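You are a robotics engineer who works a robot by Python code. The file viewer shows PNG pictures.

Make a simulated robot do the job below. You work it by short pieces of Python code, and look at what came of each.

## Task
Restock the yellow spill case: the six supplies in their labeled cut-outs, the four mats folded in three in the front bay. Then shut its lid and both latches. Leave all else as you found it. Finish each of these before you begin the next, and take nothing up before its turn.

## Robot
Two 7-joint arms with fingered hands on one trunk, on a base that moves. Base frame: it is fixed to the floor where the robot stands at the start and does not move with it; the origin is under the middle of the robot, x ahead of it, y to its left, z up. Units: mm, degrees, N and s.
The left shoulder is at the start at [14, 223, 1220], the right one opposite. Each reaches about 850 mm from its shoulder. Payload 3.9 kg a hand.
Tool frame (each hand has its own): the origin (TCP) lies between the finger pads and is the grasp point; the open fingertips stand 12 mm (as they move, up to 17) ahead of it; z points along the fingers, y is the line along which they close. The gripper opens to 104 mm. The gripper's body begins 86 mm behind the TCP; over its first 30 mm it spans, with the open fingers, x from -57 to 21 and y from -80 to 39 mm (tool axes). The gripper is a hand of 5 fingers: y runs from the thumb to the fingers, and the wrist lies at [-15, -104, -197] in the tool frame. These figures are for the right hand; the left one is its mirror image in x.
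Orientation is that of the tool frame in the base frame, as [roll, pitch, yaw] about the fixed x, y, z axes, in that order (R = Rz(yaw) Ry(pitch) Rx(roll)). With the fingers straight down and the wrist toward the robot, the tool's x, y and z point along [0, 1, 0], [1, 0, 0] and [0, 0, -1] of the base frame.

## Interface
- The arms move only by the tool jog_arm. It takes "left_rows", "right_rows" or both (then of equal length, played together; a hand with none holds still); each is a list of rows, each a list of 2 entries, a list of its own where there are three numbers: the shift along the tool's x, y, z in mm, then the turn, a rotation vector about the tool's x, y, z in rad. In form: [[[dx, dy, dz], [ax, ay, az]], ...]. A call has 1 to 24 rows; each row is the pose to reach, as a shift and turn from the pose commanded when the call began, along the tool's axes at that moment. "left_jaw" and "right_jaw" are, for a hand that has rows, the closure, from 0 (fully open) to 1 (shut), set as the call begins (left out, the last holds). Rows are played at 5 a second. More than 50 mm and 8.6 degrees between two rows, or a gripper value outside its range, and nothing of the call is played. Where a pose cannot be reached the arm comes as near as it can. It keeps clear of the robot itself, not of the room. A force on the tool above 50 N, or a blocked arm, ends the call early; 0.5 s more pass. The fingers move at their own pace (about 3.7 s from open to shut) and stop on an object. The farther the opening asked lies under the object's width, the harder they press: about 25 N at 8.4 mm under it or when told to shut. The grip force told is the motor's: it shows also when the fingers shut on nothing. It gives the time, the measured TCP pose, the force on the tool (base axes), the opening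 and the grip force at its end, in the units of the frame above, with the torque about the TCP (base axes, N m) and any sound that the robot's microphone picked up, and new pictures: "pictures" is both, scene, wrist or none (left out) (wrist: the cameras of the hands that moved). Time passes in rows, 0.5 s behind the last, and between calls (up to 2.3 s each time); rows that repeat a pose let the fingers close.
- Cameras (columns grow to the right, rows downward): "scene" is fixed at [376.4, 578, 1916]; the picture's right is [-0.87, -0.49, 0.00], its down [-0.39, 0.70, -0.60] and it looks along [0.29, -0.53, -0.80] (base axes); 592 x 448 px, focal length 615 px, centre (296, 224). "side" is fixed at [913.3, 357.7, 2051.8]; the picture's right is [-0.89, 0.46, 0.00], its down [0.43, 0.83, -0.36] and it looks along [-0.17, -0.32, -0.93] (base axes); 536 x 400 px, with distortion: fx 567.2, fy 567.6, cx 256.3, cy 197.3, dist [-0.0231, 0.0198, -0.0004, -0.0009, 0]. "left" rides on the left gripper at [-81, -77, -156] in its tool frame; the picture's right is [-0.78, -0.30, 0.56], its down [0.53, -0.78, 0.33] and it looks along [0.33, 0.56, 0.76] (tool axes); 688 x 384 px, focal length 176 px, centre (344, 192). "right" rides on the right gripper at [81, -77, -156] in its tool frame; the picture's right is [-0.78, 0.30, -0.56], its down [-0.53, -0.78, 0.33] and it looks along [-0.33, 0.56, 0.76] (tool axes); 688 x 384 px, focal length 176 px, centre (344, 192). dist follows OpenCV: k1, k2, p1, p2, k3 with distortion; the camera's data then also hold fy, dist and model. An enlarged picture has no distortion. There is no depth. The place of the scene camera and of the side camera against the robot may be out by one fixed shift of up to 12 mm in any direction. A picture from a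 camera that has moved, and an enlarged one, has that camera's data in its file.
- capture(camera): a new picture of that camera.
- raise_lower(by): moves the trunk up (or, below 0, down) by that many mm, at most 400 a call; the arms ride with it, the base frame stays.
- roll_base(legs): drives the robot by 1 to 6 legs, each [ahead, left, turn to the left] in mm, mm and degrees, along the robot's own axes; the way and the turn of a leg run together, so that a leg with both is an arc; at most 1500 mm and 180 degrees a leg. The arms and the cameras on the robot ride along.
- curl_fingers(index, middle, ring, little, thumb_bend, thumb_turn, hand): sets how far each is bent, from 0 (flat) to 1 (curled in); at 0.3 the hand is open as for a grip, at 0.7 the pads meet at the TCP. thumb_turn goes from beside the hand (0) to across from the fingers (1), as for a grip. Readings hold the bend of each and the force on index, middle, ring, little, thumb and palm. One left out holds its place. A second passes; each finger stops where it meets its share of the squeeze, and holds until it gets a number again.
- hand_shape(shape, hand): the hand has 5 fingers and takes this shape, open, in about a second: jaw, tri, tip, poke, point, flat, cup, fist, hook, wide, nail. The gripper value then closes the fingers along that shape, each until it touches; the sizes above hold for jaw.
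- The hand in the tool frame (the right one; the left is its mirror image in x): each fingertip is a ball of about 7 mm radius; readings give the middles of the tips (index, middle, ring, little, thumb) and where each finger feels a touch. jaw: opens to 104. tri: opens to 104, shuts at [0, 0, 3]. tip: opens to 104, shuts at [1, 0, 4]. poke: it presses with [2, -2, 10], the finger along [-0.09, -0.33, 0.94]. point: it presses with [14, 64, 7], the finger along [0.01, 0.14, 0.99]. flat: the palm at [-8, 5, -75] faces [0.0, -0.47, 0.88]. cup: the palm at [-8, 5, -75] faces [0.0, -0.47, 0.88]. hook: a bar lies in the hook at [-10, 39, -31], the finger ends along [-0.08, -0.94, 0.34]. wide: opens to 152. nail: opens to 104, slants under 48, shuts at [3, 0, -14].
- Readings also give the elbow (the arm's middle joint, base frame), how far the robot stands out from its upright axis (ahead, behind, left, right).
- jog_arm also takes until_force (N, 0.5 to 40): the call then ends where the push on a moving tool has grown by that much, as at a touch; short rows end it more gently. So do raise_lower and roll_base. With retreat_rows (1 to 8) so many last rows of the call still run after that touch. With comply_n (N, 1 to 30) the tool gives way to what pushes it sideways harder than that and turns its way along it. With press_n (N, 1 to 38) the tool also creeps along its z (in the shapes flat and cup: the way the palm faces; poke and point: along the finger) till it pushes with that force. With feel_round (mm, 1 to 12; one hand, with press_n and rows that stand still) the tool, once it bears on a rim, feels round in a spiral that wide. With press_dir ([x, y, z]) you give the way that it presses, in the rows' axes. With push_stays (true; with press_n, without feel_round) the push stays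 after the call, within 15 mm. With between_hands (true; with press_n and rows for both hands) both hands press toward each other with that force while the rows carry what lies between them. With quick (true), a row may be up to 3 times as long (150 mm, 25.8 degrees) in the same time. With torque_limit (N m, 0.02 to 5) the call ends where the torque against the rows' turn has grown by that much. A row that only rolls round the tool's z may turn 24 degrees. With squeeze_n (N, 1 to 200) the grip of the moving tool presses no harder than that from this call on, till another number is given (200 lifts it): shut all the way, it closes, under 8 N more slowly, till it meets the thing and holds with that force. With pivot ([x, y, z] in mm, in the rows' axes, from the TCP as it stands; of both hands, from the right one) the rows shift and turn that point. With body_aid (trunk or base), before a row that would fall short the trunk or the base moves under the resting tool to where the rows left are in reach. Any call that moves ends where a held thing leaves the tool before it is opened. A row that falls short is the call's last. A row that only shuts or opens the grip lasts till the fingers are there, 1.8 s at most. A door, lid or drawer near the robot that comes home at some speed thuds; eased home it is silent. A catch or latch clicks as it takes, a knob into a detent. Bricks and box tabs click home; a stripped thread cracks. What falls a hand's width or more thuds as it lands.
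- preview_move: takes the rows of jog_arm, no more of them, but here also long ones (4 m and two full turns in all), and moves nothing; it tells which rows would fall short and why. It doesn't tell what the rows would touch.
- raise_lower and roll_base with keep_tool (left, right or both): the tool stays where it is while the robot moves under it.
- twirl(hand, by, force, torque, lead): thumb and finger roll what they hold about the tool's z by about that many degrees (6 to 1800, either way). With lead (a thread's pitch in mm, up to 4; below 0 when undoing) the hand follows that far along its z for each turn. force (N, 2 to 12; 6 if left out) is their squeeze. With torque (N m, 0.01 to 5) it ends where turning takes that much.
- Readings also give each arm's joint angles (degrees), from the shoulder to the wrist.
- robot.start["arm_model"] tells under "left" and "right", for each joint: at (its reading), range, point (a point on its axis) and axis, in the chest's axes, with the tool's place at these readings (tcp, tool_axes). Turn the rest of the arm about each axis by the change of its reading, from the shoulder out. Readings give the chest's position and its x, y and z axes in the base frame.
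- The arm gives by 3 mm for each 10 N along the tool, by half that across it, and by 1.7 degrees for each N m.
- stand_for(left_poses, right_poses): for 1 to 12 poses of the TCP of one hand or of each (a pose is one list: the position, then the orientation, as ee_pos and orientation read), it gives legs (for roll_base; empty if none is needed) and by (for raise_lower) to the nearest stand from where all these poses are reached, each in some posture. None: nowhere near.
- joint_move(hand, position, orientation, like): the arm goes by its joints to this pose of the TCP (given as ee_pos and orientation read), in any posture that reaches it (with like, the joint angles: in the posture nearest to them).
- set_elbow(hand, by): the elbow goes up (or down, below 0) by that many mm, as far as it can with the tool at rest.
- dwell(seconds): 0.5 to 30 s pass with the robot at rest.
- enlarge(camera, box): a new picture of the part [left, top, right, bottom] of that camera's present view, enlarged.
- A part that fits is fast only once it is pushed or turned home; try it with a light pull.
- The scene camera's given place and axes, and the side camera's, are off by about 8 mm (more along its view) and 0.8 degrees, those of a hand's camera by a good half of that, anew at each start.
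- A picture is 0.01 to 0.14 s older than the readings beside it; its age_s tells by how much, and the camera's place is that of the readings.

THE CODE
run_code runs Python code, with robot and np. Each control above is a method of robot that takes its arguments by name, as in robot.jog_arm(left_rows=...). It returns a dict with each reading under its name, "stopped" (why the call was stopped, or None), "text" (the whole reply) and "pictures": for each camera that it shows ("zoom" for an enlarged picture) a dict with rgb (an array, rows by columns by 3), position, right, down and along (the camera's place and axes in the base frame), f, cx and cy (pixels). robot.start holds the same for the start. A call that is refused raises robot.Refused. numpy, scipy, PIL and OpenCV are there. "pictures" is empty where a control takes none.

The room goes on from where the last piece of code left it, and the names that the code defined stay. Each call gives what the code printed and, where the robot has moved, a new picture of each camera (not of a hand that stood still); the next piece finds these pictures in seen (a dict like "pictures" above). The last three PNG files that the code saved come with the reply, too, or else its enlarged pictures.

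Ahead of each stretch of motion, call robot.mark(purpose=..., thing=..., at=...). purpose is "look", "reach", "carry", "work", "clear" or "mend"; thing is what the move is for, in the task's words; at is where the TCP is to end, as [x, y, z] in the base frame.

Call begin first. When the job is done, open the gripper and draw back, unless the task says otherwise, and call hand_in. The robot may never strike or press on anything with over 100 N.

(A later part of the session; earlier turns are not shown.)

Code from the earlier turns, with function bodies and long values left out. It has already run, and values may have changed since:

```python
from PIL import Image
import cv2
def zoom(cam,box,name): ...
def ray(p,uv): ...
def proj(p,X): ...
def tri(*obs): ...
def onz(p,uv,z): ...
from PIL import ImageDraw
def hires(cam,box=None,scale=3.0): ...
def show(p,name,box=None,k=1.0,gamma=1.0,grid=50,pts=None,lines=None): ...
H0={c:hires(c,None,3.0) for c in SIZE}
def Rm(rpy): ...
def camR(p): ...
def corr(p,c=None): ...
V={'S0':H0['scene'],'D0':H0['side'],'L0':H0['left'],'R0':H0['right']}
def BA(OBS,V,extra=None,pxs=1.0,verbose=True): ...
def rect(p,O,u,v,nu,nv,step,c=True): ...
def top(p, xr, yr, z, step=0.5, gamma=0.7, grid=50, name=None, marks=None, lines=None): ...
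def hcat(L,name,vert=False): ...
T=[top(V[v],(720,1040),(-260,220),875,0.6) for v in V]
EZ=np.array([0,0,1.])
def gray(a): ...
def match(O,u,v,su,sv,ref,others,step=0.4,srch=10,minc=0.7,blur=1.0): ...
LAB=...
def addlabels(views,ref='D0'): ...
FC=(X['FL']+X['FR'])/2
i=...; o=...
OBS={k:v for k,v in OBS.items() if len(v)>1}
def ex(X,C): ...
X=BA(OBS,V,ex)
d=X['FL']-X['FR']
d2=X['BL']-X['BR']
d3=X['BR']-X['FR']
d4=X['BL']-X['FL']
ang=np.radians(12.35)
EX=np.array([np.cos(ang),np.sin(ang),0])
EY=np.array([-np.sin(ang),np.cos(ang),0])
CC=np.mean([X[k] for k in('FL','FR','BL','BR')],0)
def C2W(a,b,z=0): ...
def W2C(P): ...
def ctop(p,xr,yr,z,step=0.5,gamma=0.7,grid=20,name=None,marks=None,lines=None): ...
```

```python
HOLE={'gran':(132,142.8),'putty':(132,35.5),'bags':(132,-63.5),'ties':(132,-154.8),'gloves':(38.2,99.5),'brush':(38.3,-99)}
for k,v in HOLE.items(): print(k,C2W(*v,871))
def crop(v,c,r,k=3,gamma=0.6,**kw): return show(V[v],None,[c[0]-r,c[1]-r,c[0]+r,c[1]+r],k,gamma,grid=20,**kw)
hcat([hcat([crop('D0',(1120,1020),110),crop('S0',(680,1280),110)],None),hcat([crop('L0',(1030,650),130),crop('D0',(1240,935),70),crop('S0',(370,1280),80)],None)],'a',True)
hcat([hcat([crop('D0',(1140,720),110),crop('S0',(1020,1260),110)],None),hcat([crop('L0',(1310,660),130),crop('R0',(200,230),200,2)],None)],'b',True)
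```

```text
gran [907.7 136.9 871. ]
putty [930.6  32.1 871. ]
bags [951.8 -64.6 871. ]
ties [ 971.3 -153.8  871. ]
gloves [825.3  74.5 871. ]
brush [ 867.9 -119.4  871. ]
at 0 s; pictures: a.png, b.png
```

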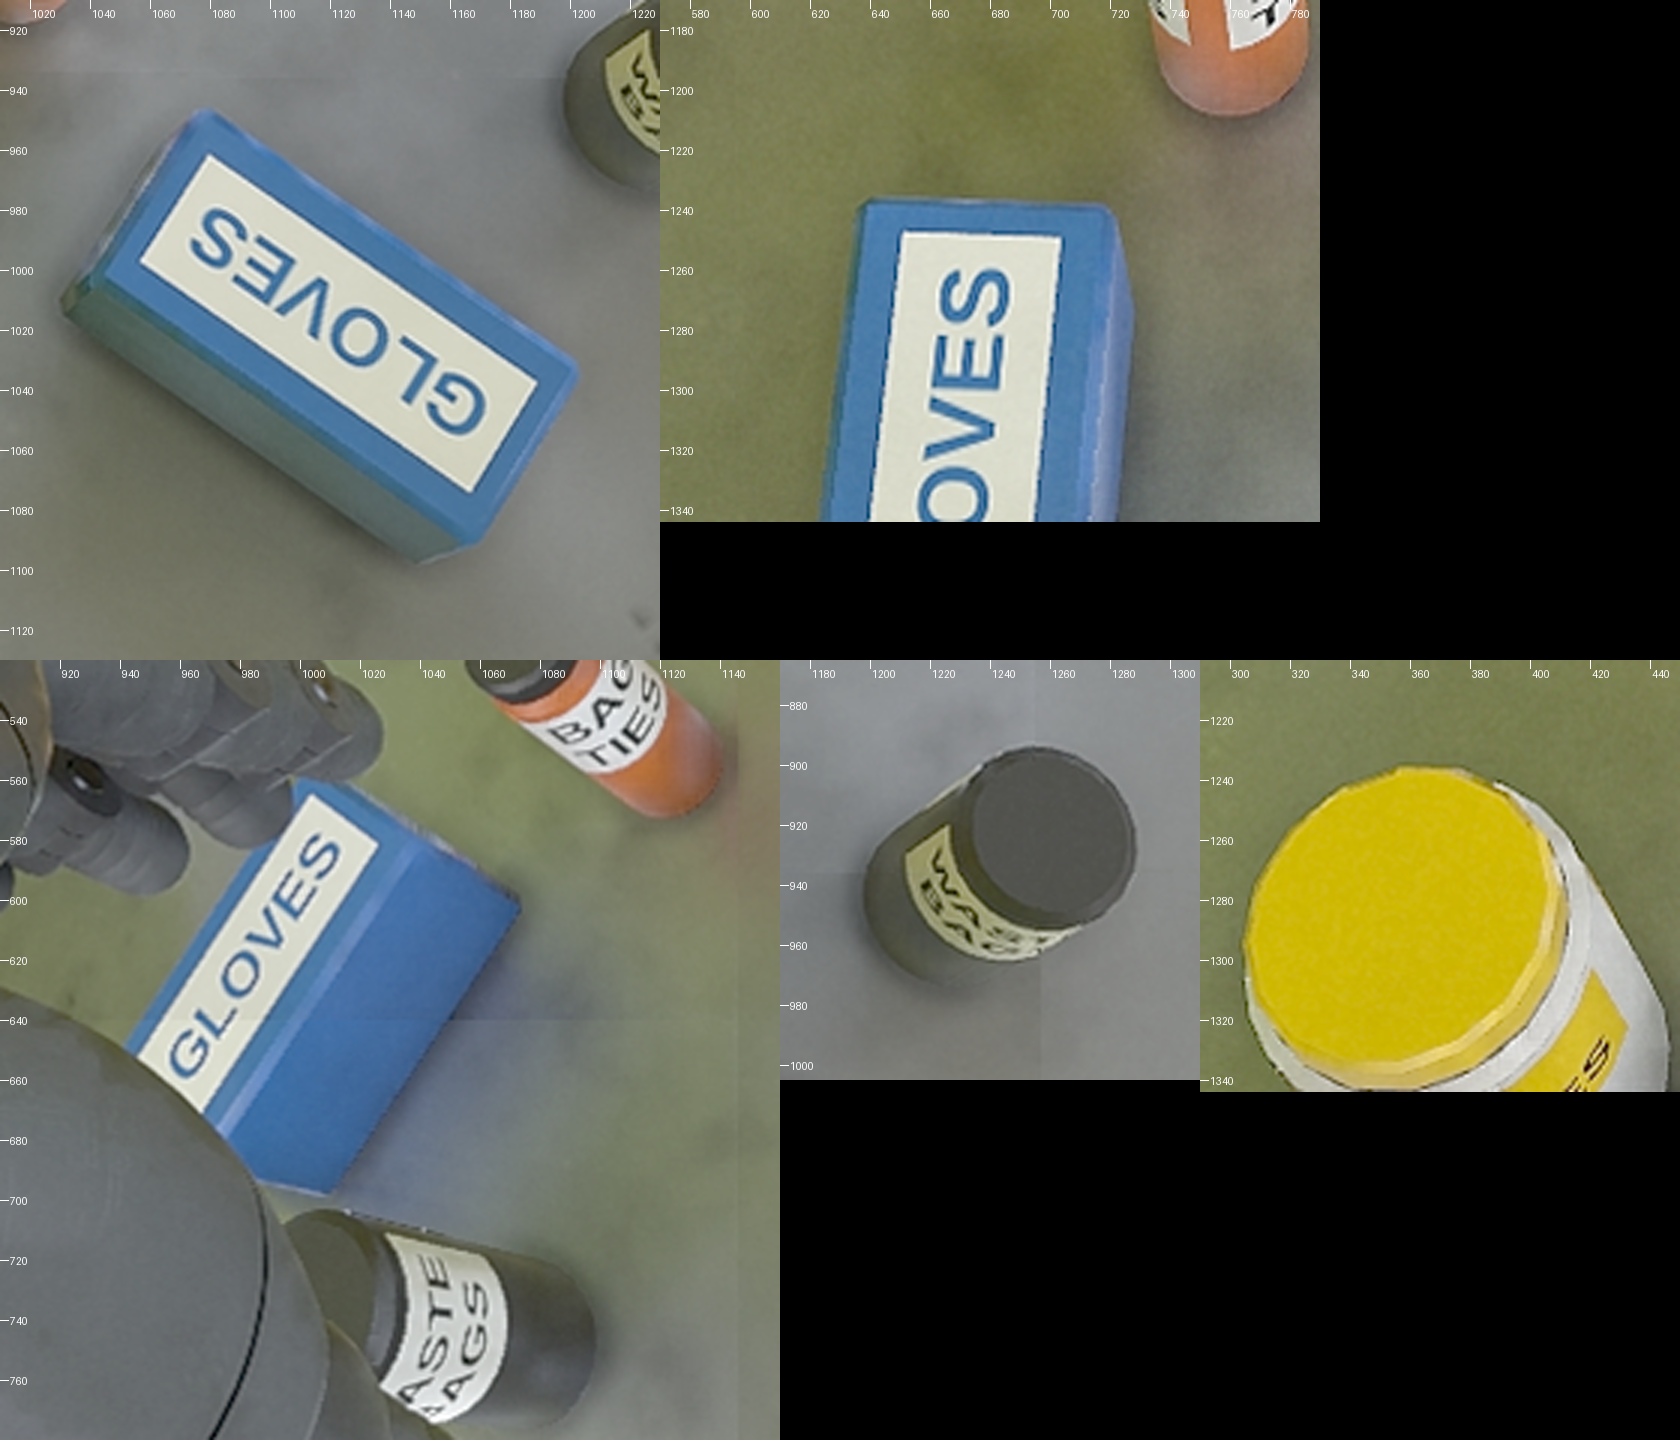

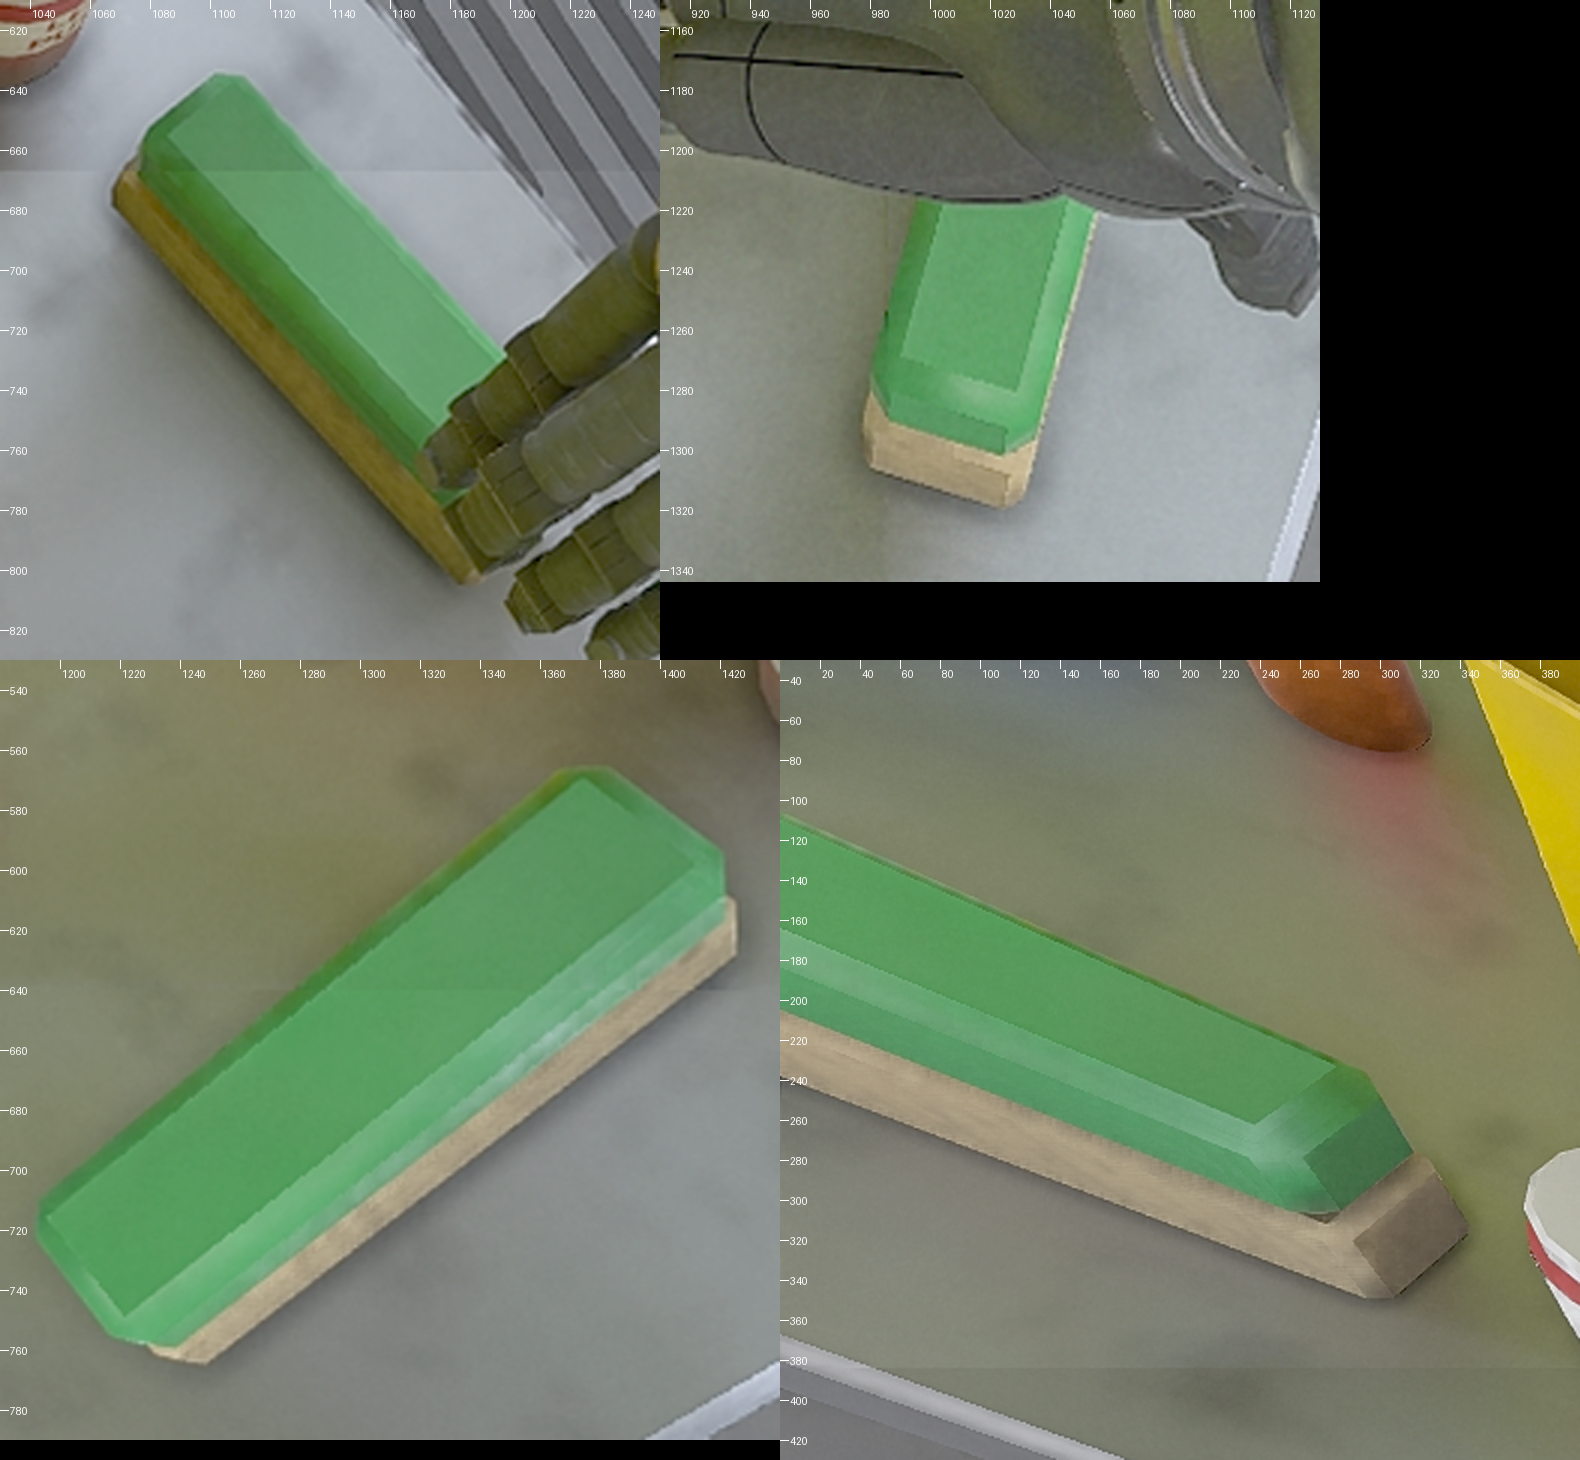

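```python
OBS['glA']={'D0':(1079.5,961.5),'S0':(703.7,1249),'L0':(1026,580)}
OBS['glB']={'D0':(1056.3,997.3),'S0':(651,1247.3),'L0':(1003.3,564.5)}
OBS['bA']={'D0':(1086,654.3),'L0':(1374.5,569.3),'R0':(277.5,232.5)}
OBS['bB']={'L0':(1411.3,598.3),'R0':(237.5,261.5)}
OBS['bC']={'S0':(990.3,1269.3),'L0':(1195.7,714.7)}
OBS['bD']={'S0':(1029.3,1280.5),'L0':(1221.7,748.7)}
X=BA(OBS,V,ex,verbose=False)
for k in('glA','glB','bA','bB','bC','bD','putty','ties','FLb','tab','tGRAN','tTIES'):print(k,X[k],{v:np.round(proj(corr(V[v]),X[k])-uv,1).tolist() for v,uv in OBS[k].items()})
zg=X['glA'][2]
G=[onz(corr(V['D0']),uv,zg) for uv in((1079.5,961.5),(1056.3,997.3),(1167.3,1074),(1189,1037.3))]
print(np.array(G),np.mean(G,0),np.degrees(np.arctan2(*(G[3]+G[2]-G[0]-G[1])[1::-1])))
B=np.array([X[k] for k in('bA','bB','bC','bD')]);print(B.mean(0),np.degrees(np.arctan2(*(B[2]+B[3]-B[0]-B[1])[1::-1])))
def circ(c,r,z,n=40): 
    t=np.linspace(0,2*np.pi,n);return np.c_[c[0]+r*np.cos(t),c[1]+r*np.sin(t),np.full(n,z)]
def ovl(v,c,curves,r=70,k=3,gamma=0.6):
    q=corr(V[v]);return crop(v,proj(q,c),r,k,gamma,lines=[proj(q,L) for L in curves])
print('bags',[onz(corr(V['D0']),(1260.5,922.5),z) for z in(900,910,920)])
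print('gran',[onz(corr(V['S0']),(356.5,1285),z) for z in(900,920,940)],[onz(corr(V['D0']),(988,1213),z) for z in(900,920,940)])
pu=X['putty'];ti=X['ties']
hcat([hcat([ovl(v,pu-[0,0,30],[circ(pu,23,pu[2]),circ(pu,25,838),circ(pu,25,pu[2]-10)],100,2) for v in V],None),
hcat([ovl(v,ti-[0,0,40],[circ(ti,14,ti[2]),circ(ti,15,838),circ(ti,15,ti[2]-12)],66,3) for v in ('S0','D0','L0')],None)],'a',True)
```

```text
glA [640.4 300.7 893.2] {'D0': [-0.0, 0.0], 'S0': [-0.3, -0.6], 'L0': [0.0, 1.1]}
glB [666.3 314.3 892.9] {'D0': [0.4, 0.1], 'S0': [-0.3, -0.3], 'L0': [0.3, 0.2]}
bA [522.4 112.7 889.5] {'D0': [-0.6, 0.7], 'L0': [0.5, -0.5], 'R0': [-0.5, 0.2]}
bB [501.4 108.6 888.7] {'L0': [-0.2, -0.7], 'R0': [-0.3, 0.5]}
bC [497.5 231.7 889. ] {'S0': [-0.7, -0.6], 'L0': [0.2, 0.9]}
bD [475.6 227.  889.8] {'S0': [-0.3, -0.2], 'L0': [0.1, 0.3]}
putty [527.3  48.7 900.1] {'S0': [0.9, 0.1], 'D0': [1.4, -1.3], 'L0': [-1.4, 0.2], 'R0': [0.9, -0.0]}
ties [645.6 236.4 919.9] {'S0': [0.1, 0.5], 'D0': [-0.1, -0.2], 'L0': [-0.1, -0.5]}
FLb [594.4 128.6 838.1] {'L0': [-0.6, -0.0], 'R0': [0.2, 0.3]}
tab [ 493.3 -316.9  836.7] {'S0': [0.2, -1.7], 'D0': [-0.1, 0.0], 'R0': [-1.7, -0.0]}
tGRAN [861.6 119.1 870.8] {'D0': [-0.0, -0.2], 'S0': [-0.2, -0.2], 'L0': [-0.2, -0.3], 'R0': [-0.6, 0.2]}
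tTIES [ 924.7 -163.4  870.9] {'D0': [-0.1, -0.2], 'S0': [-0.2, 0.1], 'R0': [-0.2, 0.2]}
[[640.3 300.7 893.2]
 [666.5 314.1 893.2]
 [626.3 390.6 893.2]
 [600.9 377.  893.2]] [633.5 345.6 893.2] 117.53392496066829
[499.2 170.  889.3] 102.0470456370583
bags [array([518.7, 334.4, 900. ]), array([522.2, 334.7, 910. ]), array([525.6, 335. , 920. ])]
gran [array([791.7, 411.9, 900. ]), array([783.4, 415. , 920. ]), array([775.1, 418.2, 940. ])] [array([776. , 411.5, 900. ]), array([778.4, 410.8, 920. ]), array([780.9, 410. , 940. ])]
at 0 s; pictures: a.png
```

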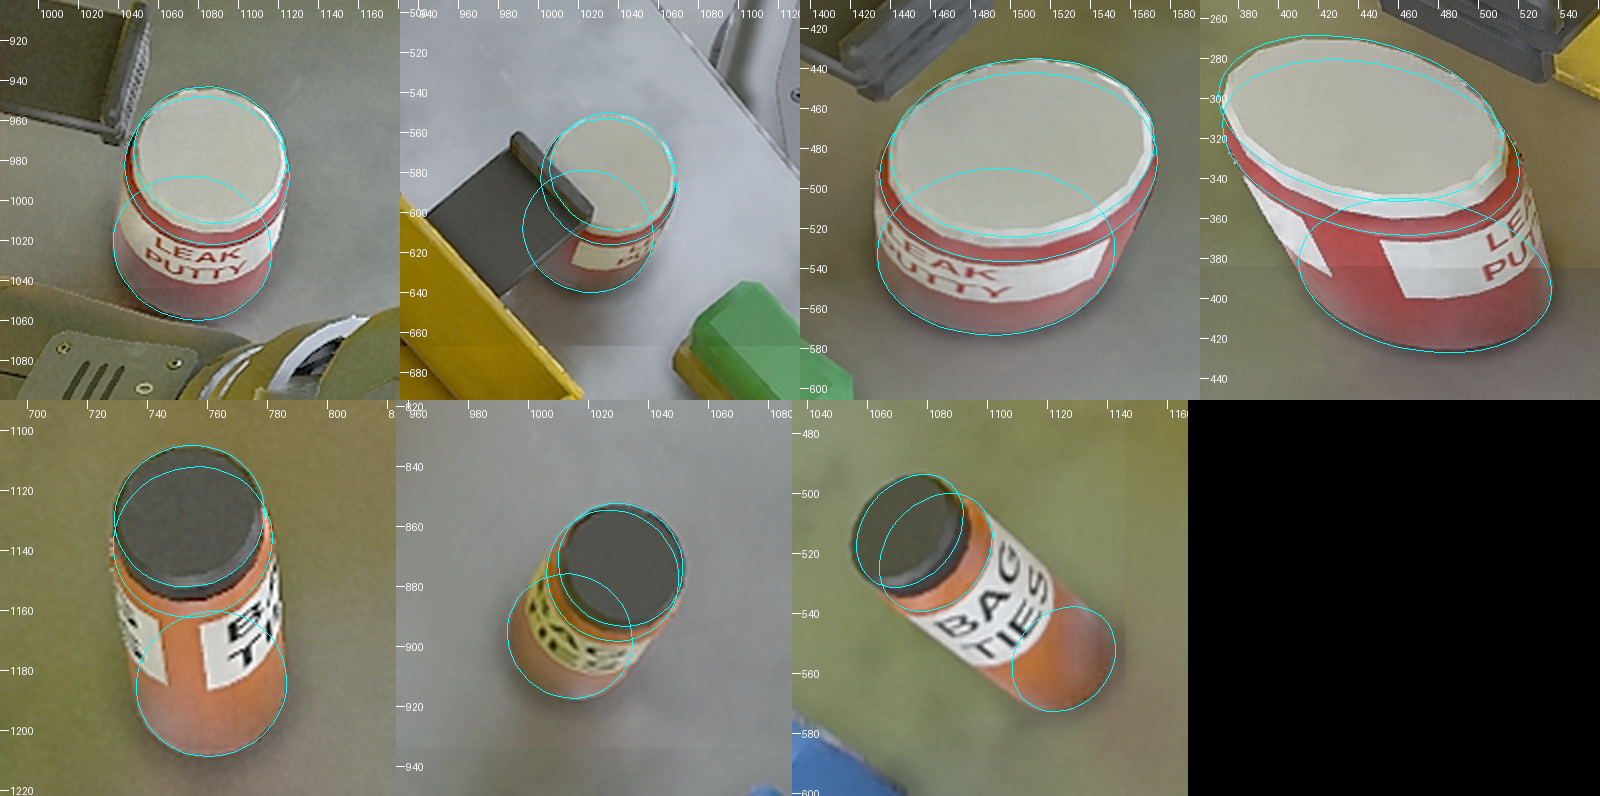

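```python
ba=onz(corr(V['D0']),(1260.5,922.5),910);gr=onz(corr(V['S0']),(356.5,1285),927)
def boxl(c,yaw,l,w,z0,z1):
    a=np.radians(yaw);u=np.array([np.cos(a),np.sin(a),0]);v=np.array([-np.sin(a),np.cos(a),0]);c=np.array([c[0],c[1],0.])
    Q=[c+s*u*l/2+t*v*w/2 for s,t in((1,1),(1,-1),(-1,-1),(-1,1),(1,1))]
    return [np.array(Q)+[0,0,z0],np.array(Q)+[0,0,z1]]+[np.array([q+[0,0,z0],q+[0,0,z1]]) for q in Q[:4]]
print(ba,gr)
gb=boxl([633.5,345.6],117.5,100,47,838,893);bb=boxl([499.2,170],102.05,131,31,838,889)
hcat([hcat([ovl(v,ba-[0,0,30],[circ(ba,18.5,ba[2]),circ(ba,20,838),circ(ba,20,ba[2]-10)],66,3) for v in ('D0','L0')]+[ovl(v,gr,[circ(gr,28,gr[2]),circ(gr,30,838),circ(gr,30,gr[2]-12)],66,3) for v in ('D0','S0')],None),
hcat([ovl(v,[633,345,865],gb,100,2) for v in ('S0','D0','L0')],None),
hcat([ovl(v,[499,170,865],bb,130,2) for v in ('S0','D0','L0')],None)],'a',True)
hcat([hcat([crop('S0',(1005,930),75,4),crop('D0',(985,600),75,4)],None),hcat([crop('L0',(1415,400),100,3),crop('R0',(515,230),100,3)],None)],'b',True)
hcat([hcat([crop('S0',(1105,610),75,4),crop('D0',(755,350),75,4)],None),hcat([crop('R0',(970,460),60,5),crop('S0',(260,120),100,3)],None)],'c',True)
```

```text
[522.2 334.7 910. ] [780.5 416.2 927. ]
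at 0 s; pictures: a.png, b.png, c.png
```

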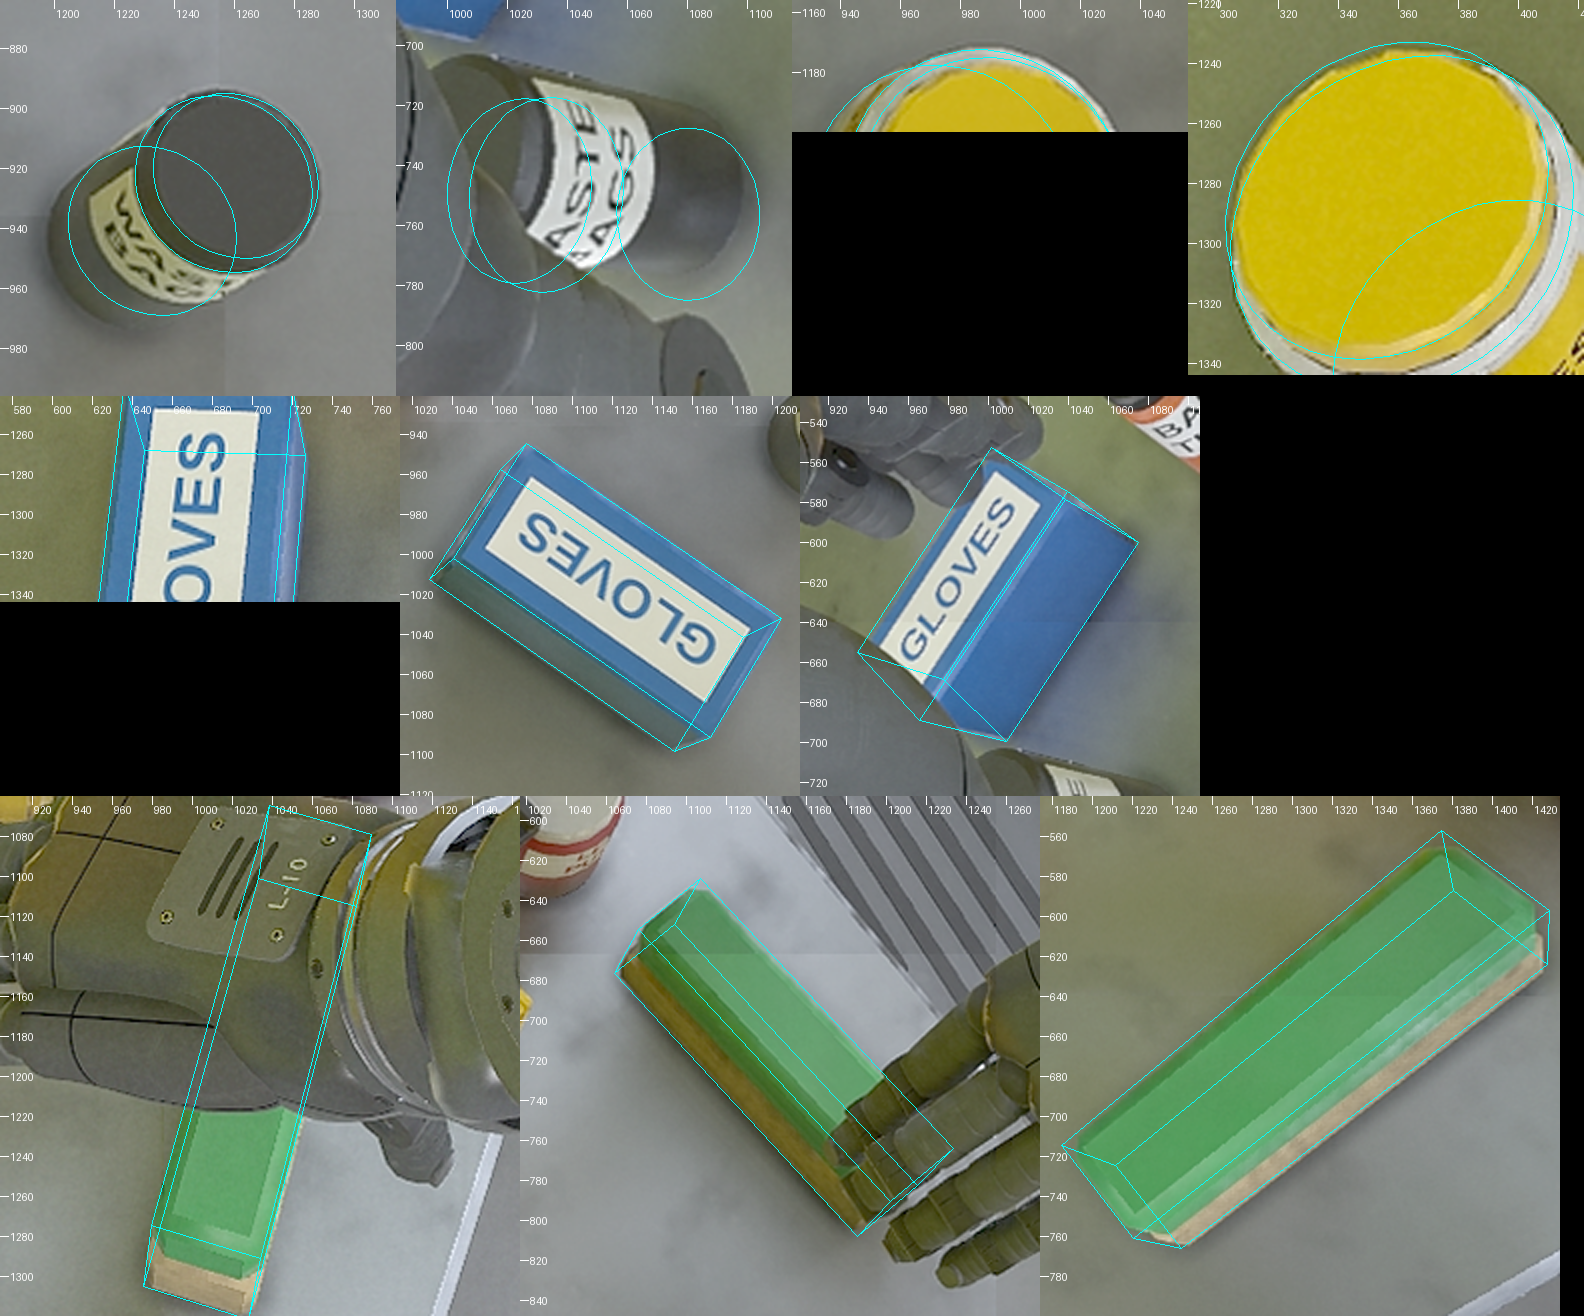

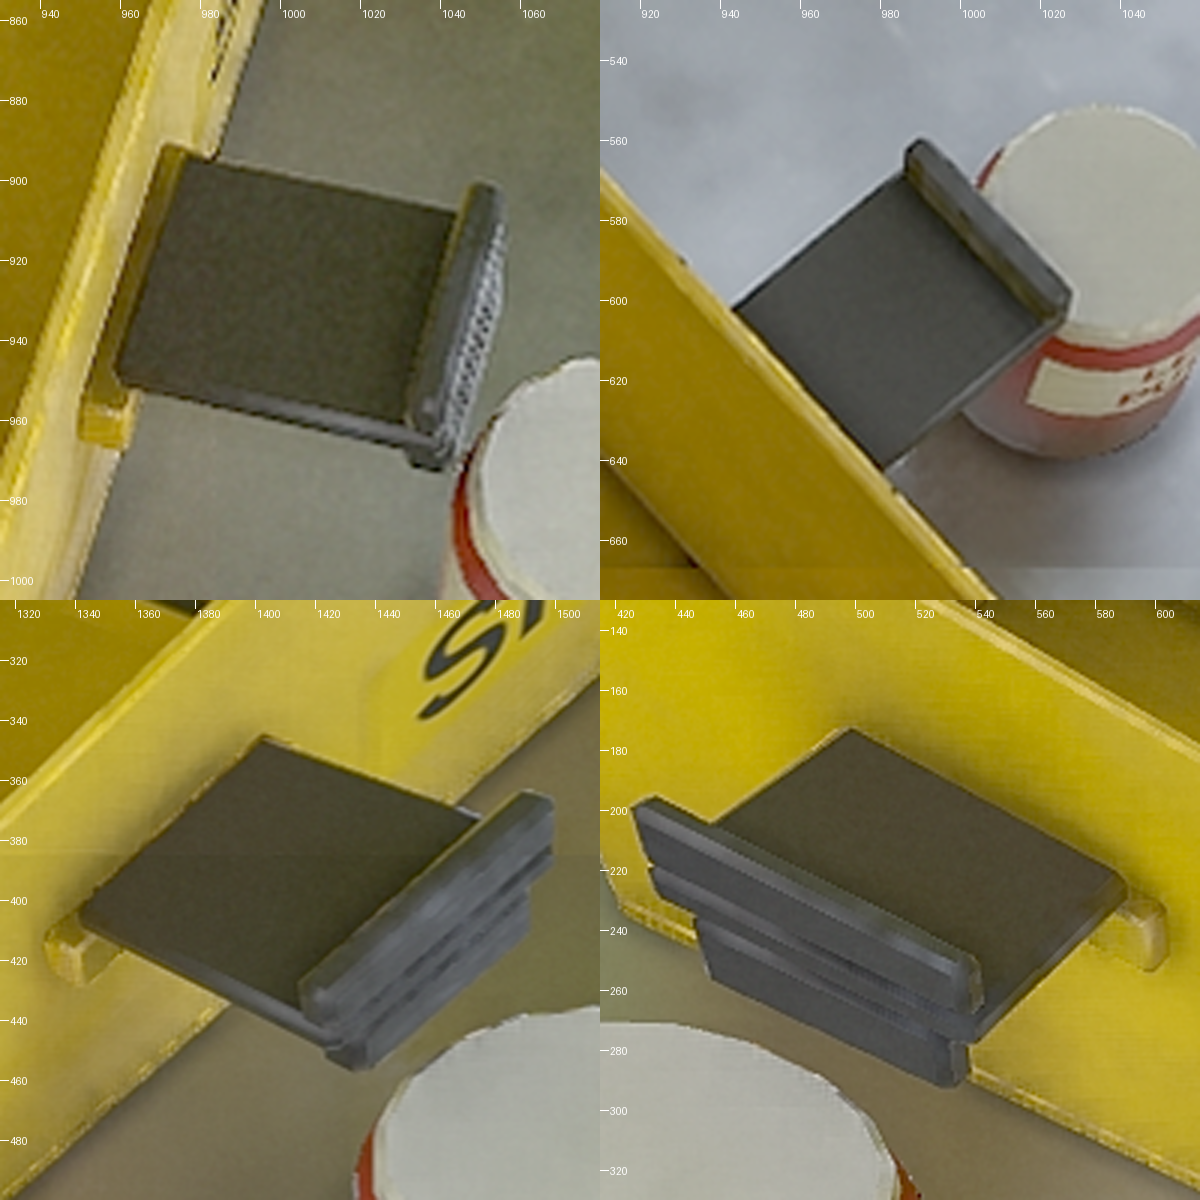

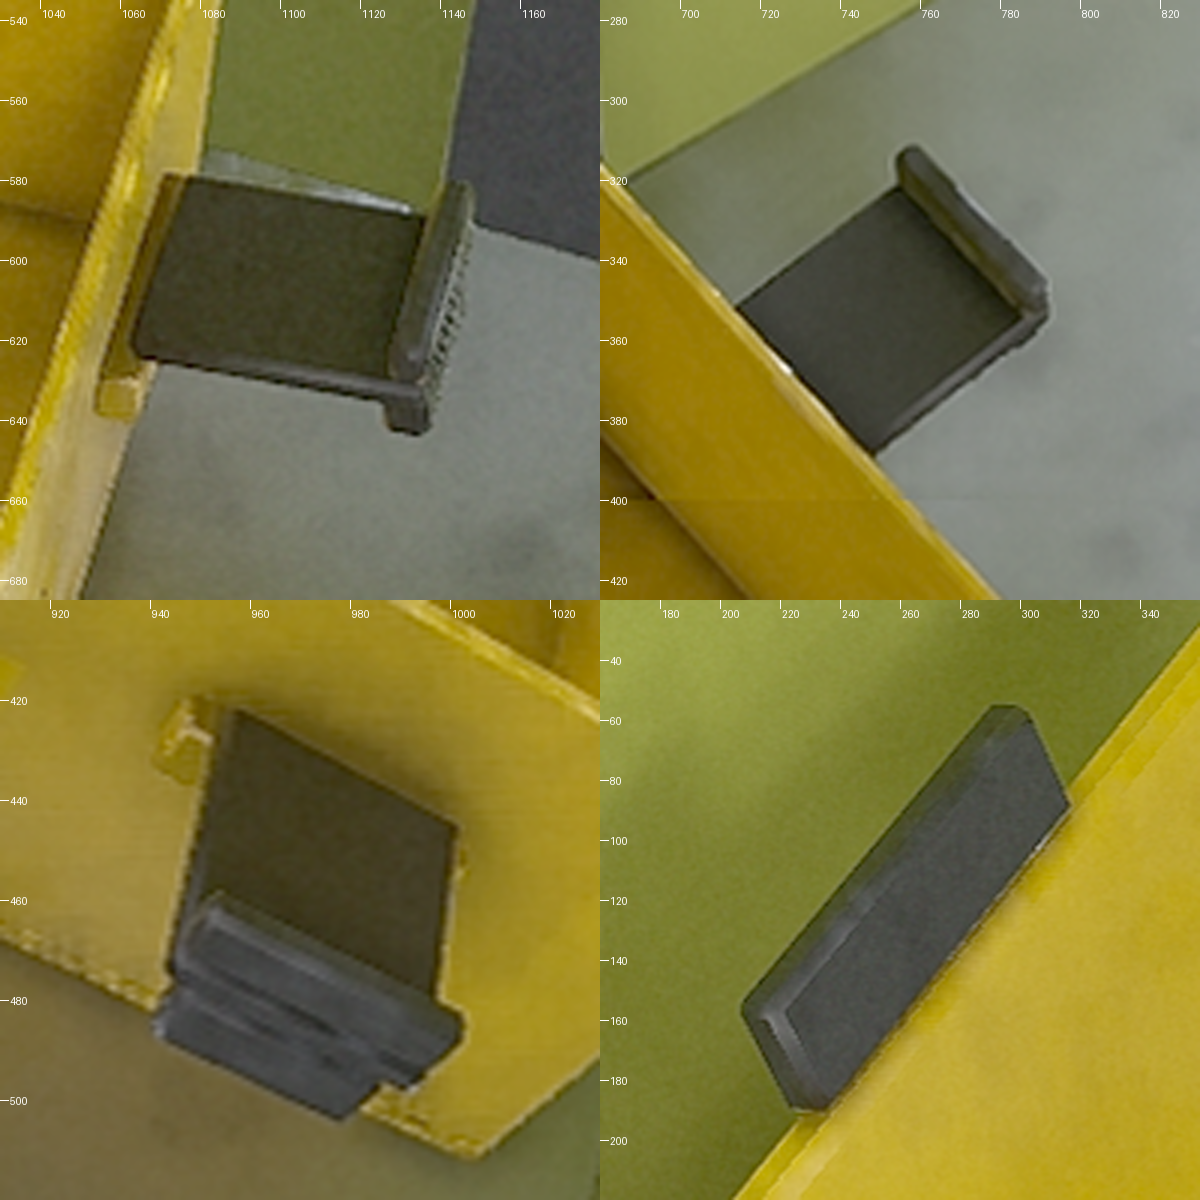

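```python
def T2(**o):
    Xx,e=tri(*[(corr(V[v]),uv) for v,uv in o.items()]);return Xx,W2C(Xx),e
print('latchL root right',T2(S0=(971,892),L0=(1403,345),R0=(589,222)))
print('latchL root left',T2(S0=(960,948),L0=(1342,402),R0=(497,173)))
print('latchL hook left',T2(S0=(1036,958),D0=(1025,599),L0=(1420,432),R0=(429,198)))
print('latchL hook right',T2(S0=(1052,903),D0=(990,562),L0=(1494,366),R0=(536,252)))
print('latchL tab left',T2(S0=(1037,971),L0=(1434,455),R0=(451,255)))
print('latchR hook left',T2(S0=(1133,624),D0=(790,348),R0=(953,462)))
print('latchR hook right',T2(S0=(1145,582),D0=(758,314),R0=(1001,483)))
print('lid corner',T2(S0=(60,401),D0=(415,1035)))
print('lid tab left',T2(S0=(210,156),D0=(203,755)))
print('lid tab right',T2(S0=(297,57),D0=(97,613)))
print('lid hinge corner',T2(S0=(357,833),D0=(604,1033),L0=(975,249)))
print('hinge L',T2(S0=(403,772),D0=(565,962),L0=(1017,207)))
L=corr(V['L0']);R_=corr(V['R0']);S=corr(V['S0']);D=corr(V['D0'])
print('table front',[onz(L,uv,838) for uv in((1000,1028),(1500,730),(2060,410))],[onz(D,uv,838) for uv in((841,230),(1600,1160))])
print('table right',[onz(S,uv,838) for uv in((1336,650),(1085,573))])
print('table back',[onz(S,uv,838) for uv in((272,725),(5,1090))])
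print('table left',[onz(L,uv,838) for uv in((718,980),(721,1140))])
print('mat',[onz(L,uv,840) for uv in((986,1006),(948,840),(740,1132),(738,960),(810,1078),(900,1037))],[onz(D,uv,840) for uv in((1485,1035),(1235,1198),(1575,1195))])
print('rail end',[onz(L,(990,1047),z) for z in(820,780,700)])
print('wall foot',T2(S0=(1455,1073),R0=(804,944)),onz(S,(1455,1073),0),onz(R_,(804,944),0),onz(R_,(875,735),0),onz(S,(1232,1000),0))
print('leg foot',onz(R_,(762,755),0))
print('base front',[onz(R_,uv,z) for uv,z in(((430,835),200),((430,835),300),((590,990),200))])
```

```text
latchL root right (array([609.8,  39.8, 917.8]), array([-179.8,  111.7,  917.8]), array([1.4, 1.1, 1.2]))
latchL root left (array([599.2,  77.6, 918.9]), array([-182. ,  150.8,  918.9]), array([0.7, 0.8, 0.2]))
latchL hook left (array([553.8,  67.7, 932.5]), array([-228.5,  150.9,  932.5]), array([1. , 1.2, 0.4, 0.2]))
latchL hook right (array([561.9,  30.4, 932.7]), array([-228.5,  112.7,  932.7]), array([0.5, 0.4, 0.6, 0.4]))
latchL tab left (array([552.5,  63. , 906.4]), array([-230.8,  146.6,  906.4]), array([1.3, 0.5, 1.4]))
latchR hook left (array([ 609.4, -189.1,  932.5]), array([-229.1, -111.9,  932.5]), array([0.1, 0.3, 0.3]))
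latchR hook right (array([ 617.7, -224.8,  934.6]), array([-228.6, -148.5,  934.6]), array([0.6, 0.4, 0.2]))
lid corner (array([1010.9,  218.7, 1294. ]), array([ 250.4,  200.7, 1294. ]), array([0.3, 0.3]))
lid tab left (array([1045.3,   67.6, 1318.9]), array([ 251.6,   45.7, 1318.9]), array([0.2, 0.2]))
lid tab right (array([1065.7,  -21. , 1316. ]), array([ 252.6,  -45.2, 1316. ]), array([0.4, 0.4]))
lid hinge corner (array([945.8, 204.8, 951.2]), array([183.8, 201. , 951.2]), array([0.7, 0.9, 0.2]))
hinge L (array([950.1, 153.8, 949.1]), array([177. , 150.3, 949.1]), array([0.8, 0.6, 0.3]))
table front [array([386.7, 459.8, 838. ]), array([437.6, 109. , 838. ]), array([ 466.2, -113.7,  838. ])] [array([ 493.7, -316.1,  838. ]), array([379.2, 574.4, 838. ])]
table right [array([ 492.8, -314.2,  838. ]), array([ 684.3, -290.4,  838. ])]
table back [array([1123.4,  119.3,  838. ]), array([1082.8,  413.4,  838. ])]
table left [array([491.3, 799.3, 838. ]), array([372.7, 787.9, 838. ])]
mat [array([400.6, 466.2, 840. ]), array([510.8, 470.9, 840. ]), array([374.4, 756.2, 840. ]), array([499.5, 761.7, 840. ]), array([393.9, 659.8, 840. ]), array([399.9, 552.7, 840. ])] [array([401. , 470.2, 840. ]), array([615.2, 481.5, 840. ]), array([409. , 584.5, 840. ])]
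rail end [array([376.7, 487.3, 820. ]), array([372.1, 522.2, 780. ]), array([362.8, 592.2, 700. ])]
wall foot (array([ 257. , -509.3,    8. ]), array([-641.9, -349.3,    8. ]), array([2.7, 2.7])) [ 253.8 -514.3    0. ] [ 258.9 -511.4    0. ] [ 644.1 -461.4    0. ] [ 504.9 -475.8    0. ]
leg foot [ 517.8 -273.9    0. ]
base front [array([267.7,  36.6, 200. ]), array([277.8,  17.9, 300. ]), array([ 167.8, -218.6,  200. ])]
at 0 s; pictures: none, as the robot has not moved
```

```python
def pose(r,h): return np.array(r[h+'_ee_pos'],float),Rm(r[h+'_orientation'])
def toolview(v,p,R,xpl,name=None,yr=(-180,110),zr=(-260,30),step=0.3,gamma=0.55,marks=None):
    nu=int((yr[1]-yr[0])/step);nv=int((zr[1]-zr[0])/step)
    im=rect(V[v],p+R@np.array([xpl,np.mean(yr),np.mean(zr)]),R[:,1],R[:,2],nu,nv,step)
    I=Image.fromarray((255*(im/255.)**gamma).astype(np.uint8));d=ImageDraw.Draw(I)
    for y in range(yr[0]//20*20+20,yr[1],20):
        for z in range(zr[0]//20*20+20,zr[1],20):
            a,b=(y-yr[0])/step,(z-zr[0])/step;d.line([a-2,b,a+2,b],fill='cyan');d.line([a,b-2,a,b+2],fill='cyan')
        d.text(((y-yr[0])/step,2),str(y),fill='white')
    for z in range(zr[0]//20*20+20,zr[1],20): d.text((2,(z-zr[0])/step),str(z),fill='white')
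    for q in marks or []:
        a,b=(q[0]-yr[0])/step,(q[1]-zr[0])/step;d.ellipse([a-7/step,b-7/step,a+7/step,b+7/step],outline='magenta')
    if name:I.save(name+'.png')
    return I
p,R=pose(robot.start,'right')
toolview('S0',p,R,6,'a',marks=[(57.6,3),(-59.1,1.8)])
toolview('R0',p,R,6,'b',yr=(-110,110),zr=(-160,30),step=0.25,marks=[(57.6,3),(-59.1,1.8)])
for h in('left','right'):
  for nm,ps in (('ties',[971,-154,915]),('gran',[908,137,915])):
    for yaw in (42,102,162):
        r=robot.stand_for(**{h+'_poses':[ps+[180,0,yaw]]});print(h,nm,yaw,r['text'] if r else None)
```

```text
left ties 42 legs: [[375.0, 0.0, 0.0], [0.0, 0.0, -30.0]]
by: 0.0
left ties 102 legs: [[225.0, -150.0, 0.0], [0.0, 0.0, -30.0]]
by: -200.0
left ties 162 legs: [[225.0, -225.0, 0.0], [0.0, 0.0, -60.0]]
by: -100.0
left gran 42 legs: [[375.0, 0.0, 0.0]]
by: 0.0
left gran 102 legs: [[300.0, 0.0, 0.0]]
by: 0.0
left gran 162 legs: [[375.0, 0.0, 0.0]]
by: -100.0
right ties 42 legs: [[375.0, 0.0, 0.0]]
by: -100.0
right ties 102 legs: [[375.0, 0.0, 0.0]]
by: 0.0
right ties 162 legs: [[375.0, 0.0, 0.0], [0.0, 0.0, 15.0]]
by: -100.0
right gran 42 legs: [[375.0, 225.0, 0.0]]
by: 0.0
right gran 102 legs: [[375.0, 75.0, 0.0]]
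by: 0.0
right gran 162 legs: [[375.0, 75.0, 0.0], [0.0, 0.0, 15.0]]
by: 0.0
at 0 s; pictures: scene, side, a.png, b.png
```

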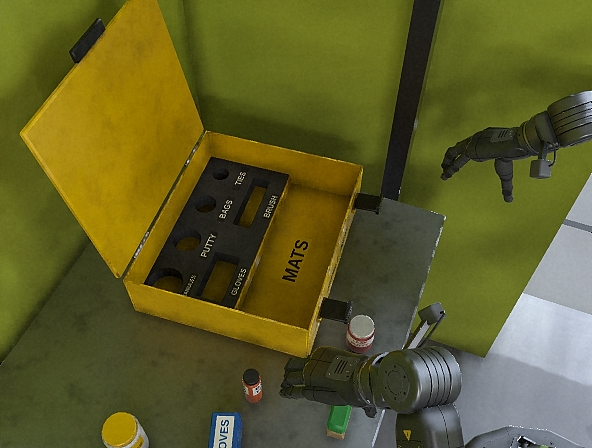

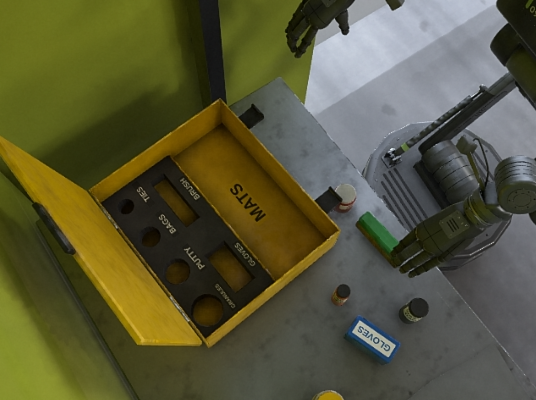

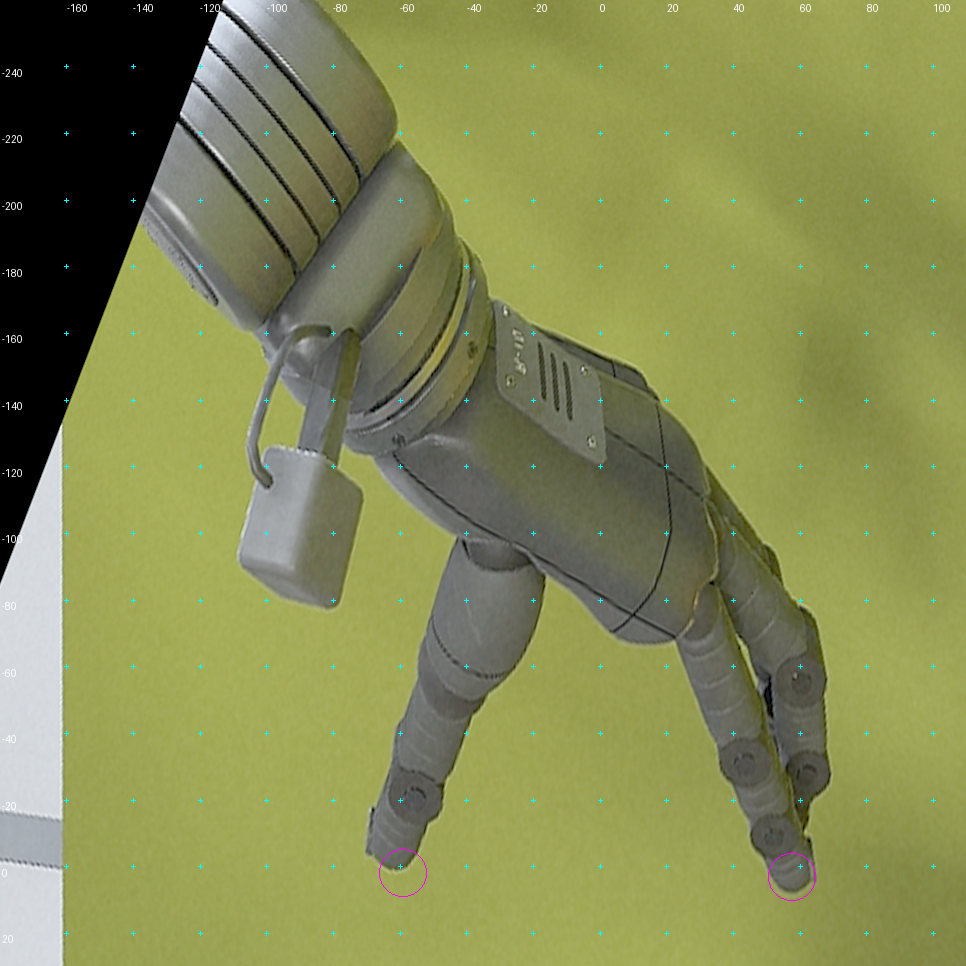

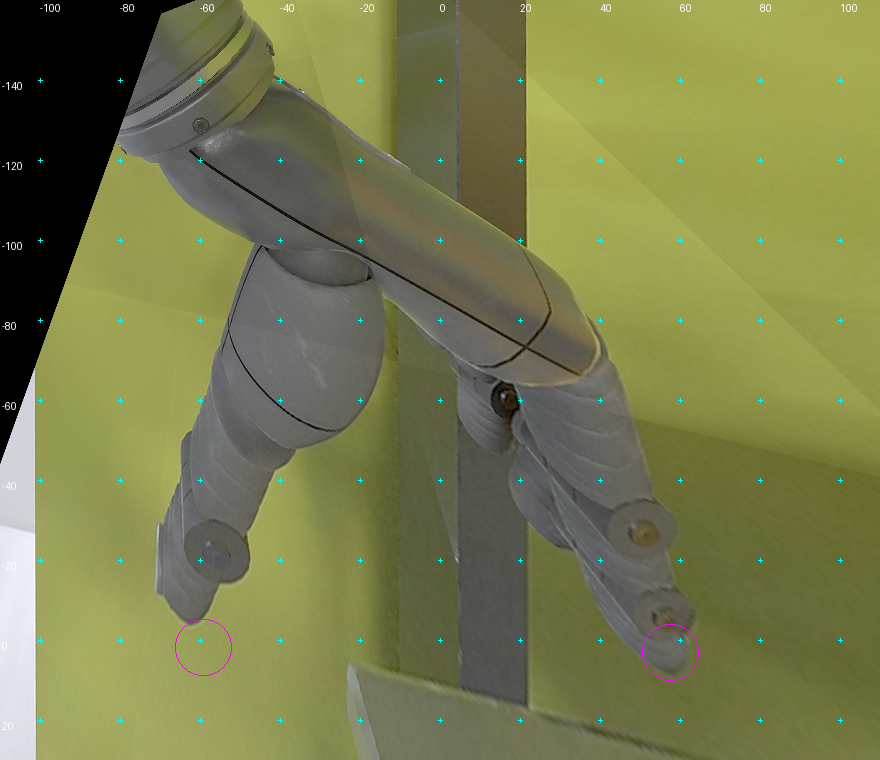

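```python
show(H0['side'],'a',[1000,0,1608,900],1.3,gamma=0.6)
h=hires('left',[215,270,355,384],6.0);V['L0z']=h
show(h,'b',k=1.5,gamma=0.8)
h=hires('side',[390,320,536,400],6.0);V['D0z']=h
show(h,'c',k=1.5,gamma=0.8)
```

```text
at 0 s; pictures: a.png, b.png, c.png
```

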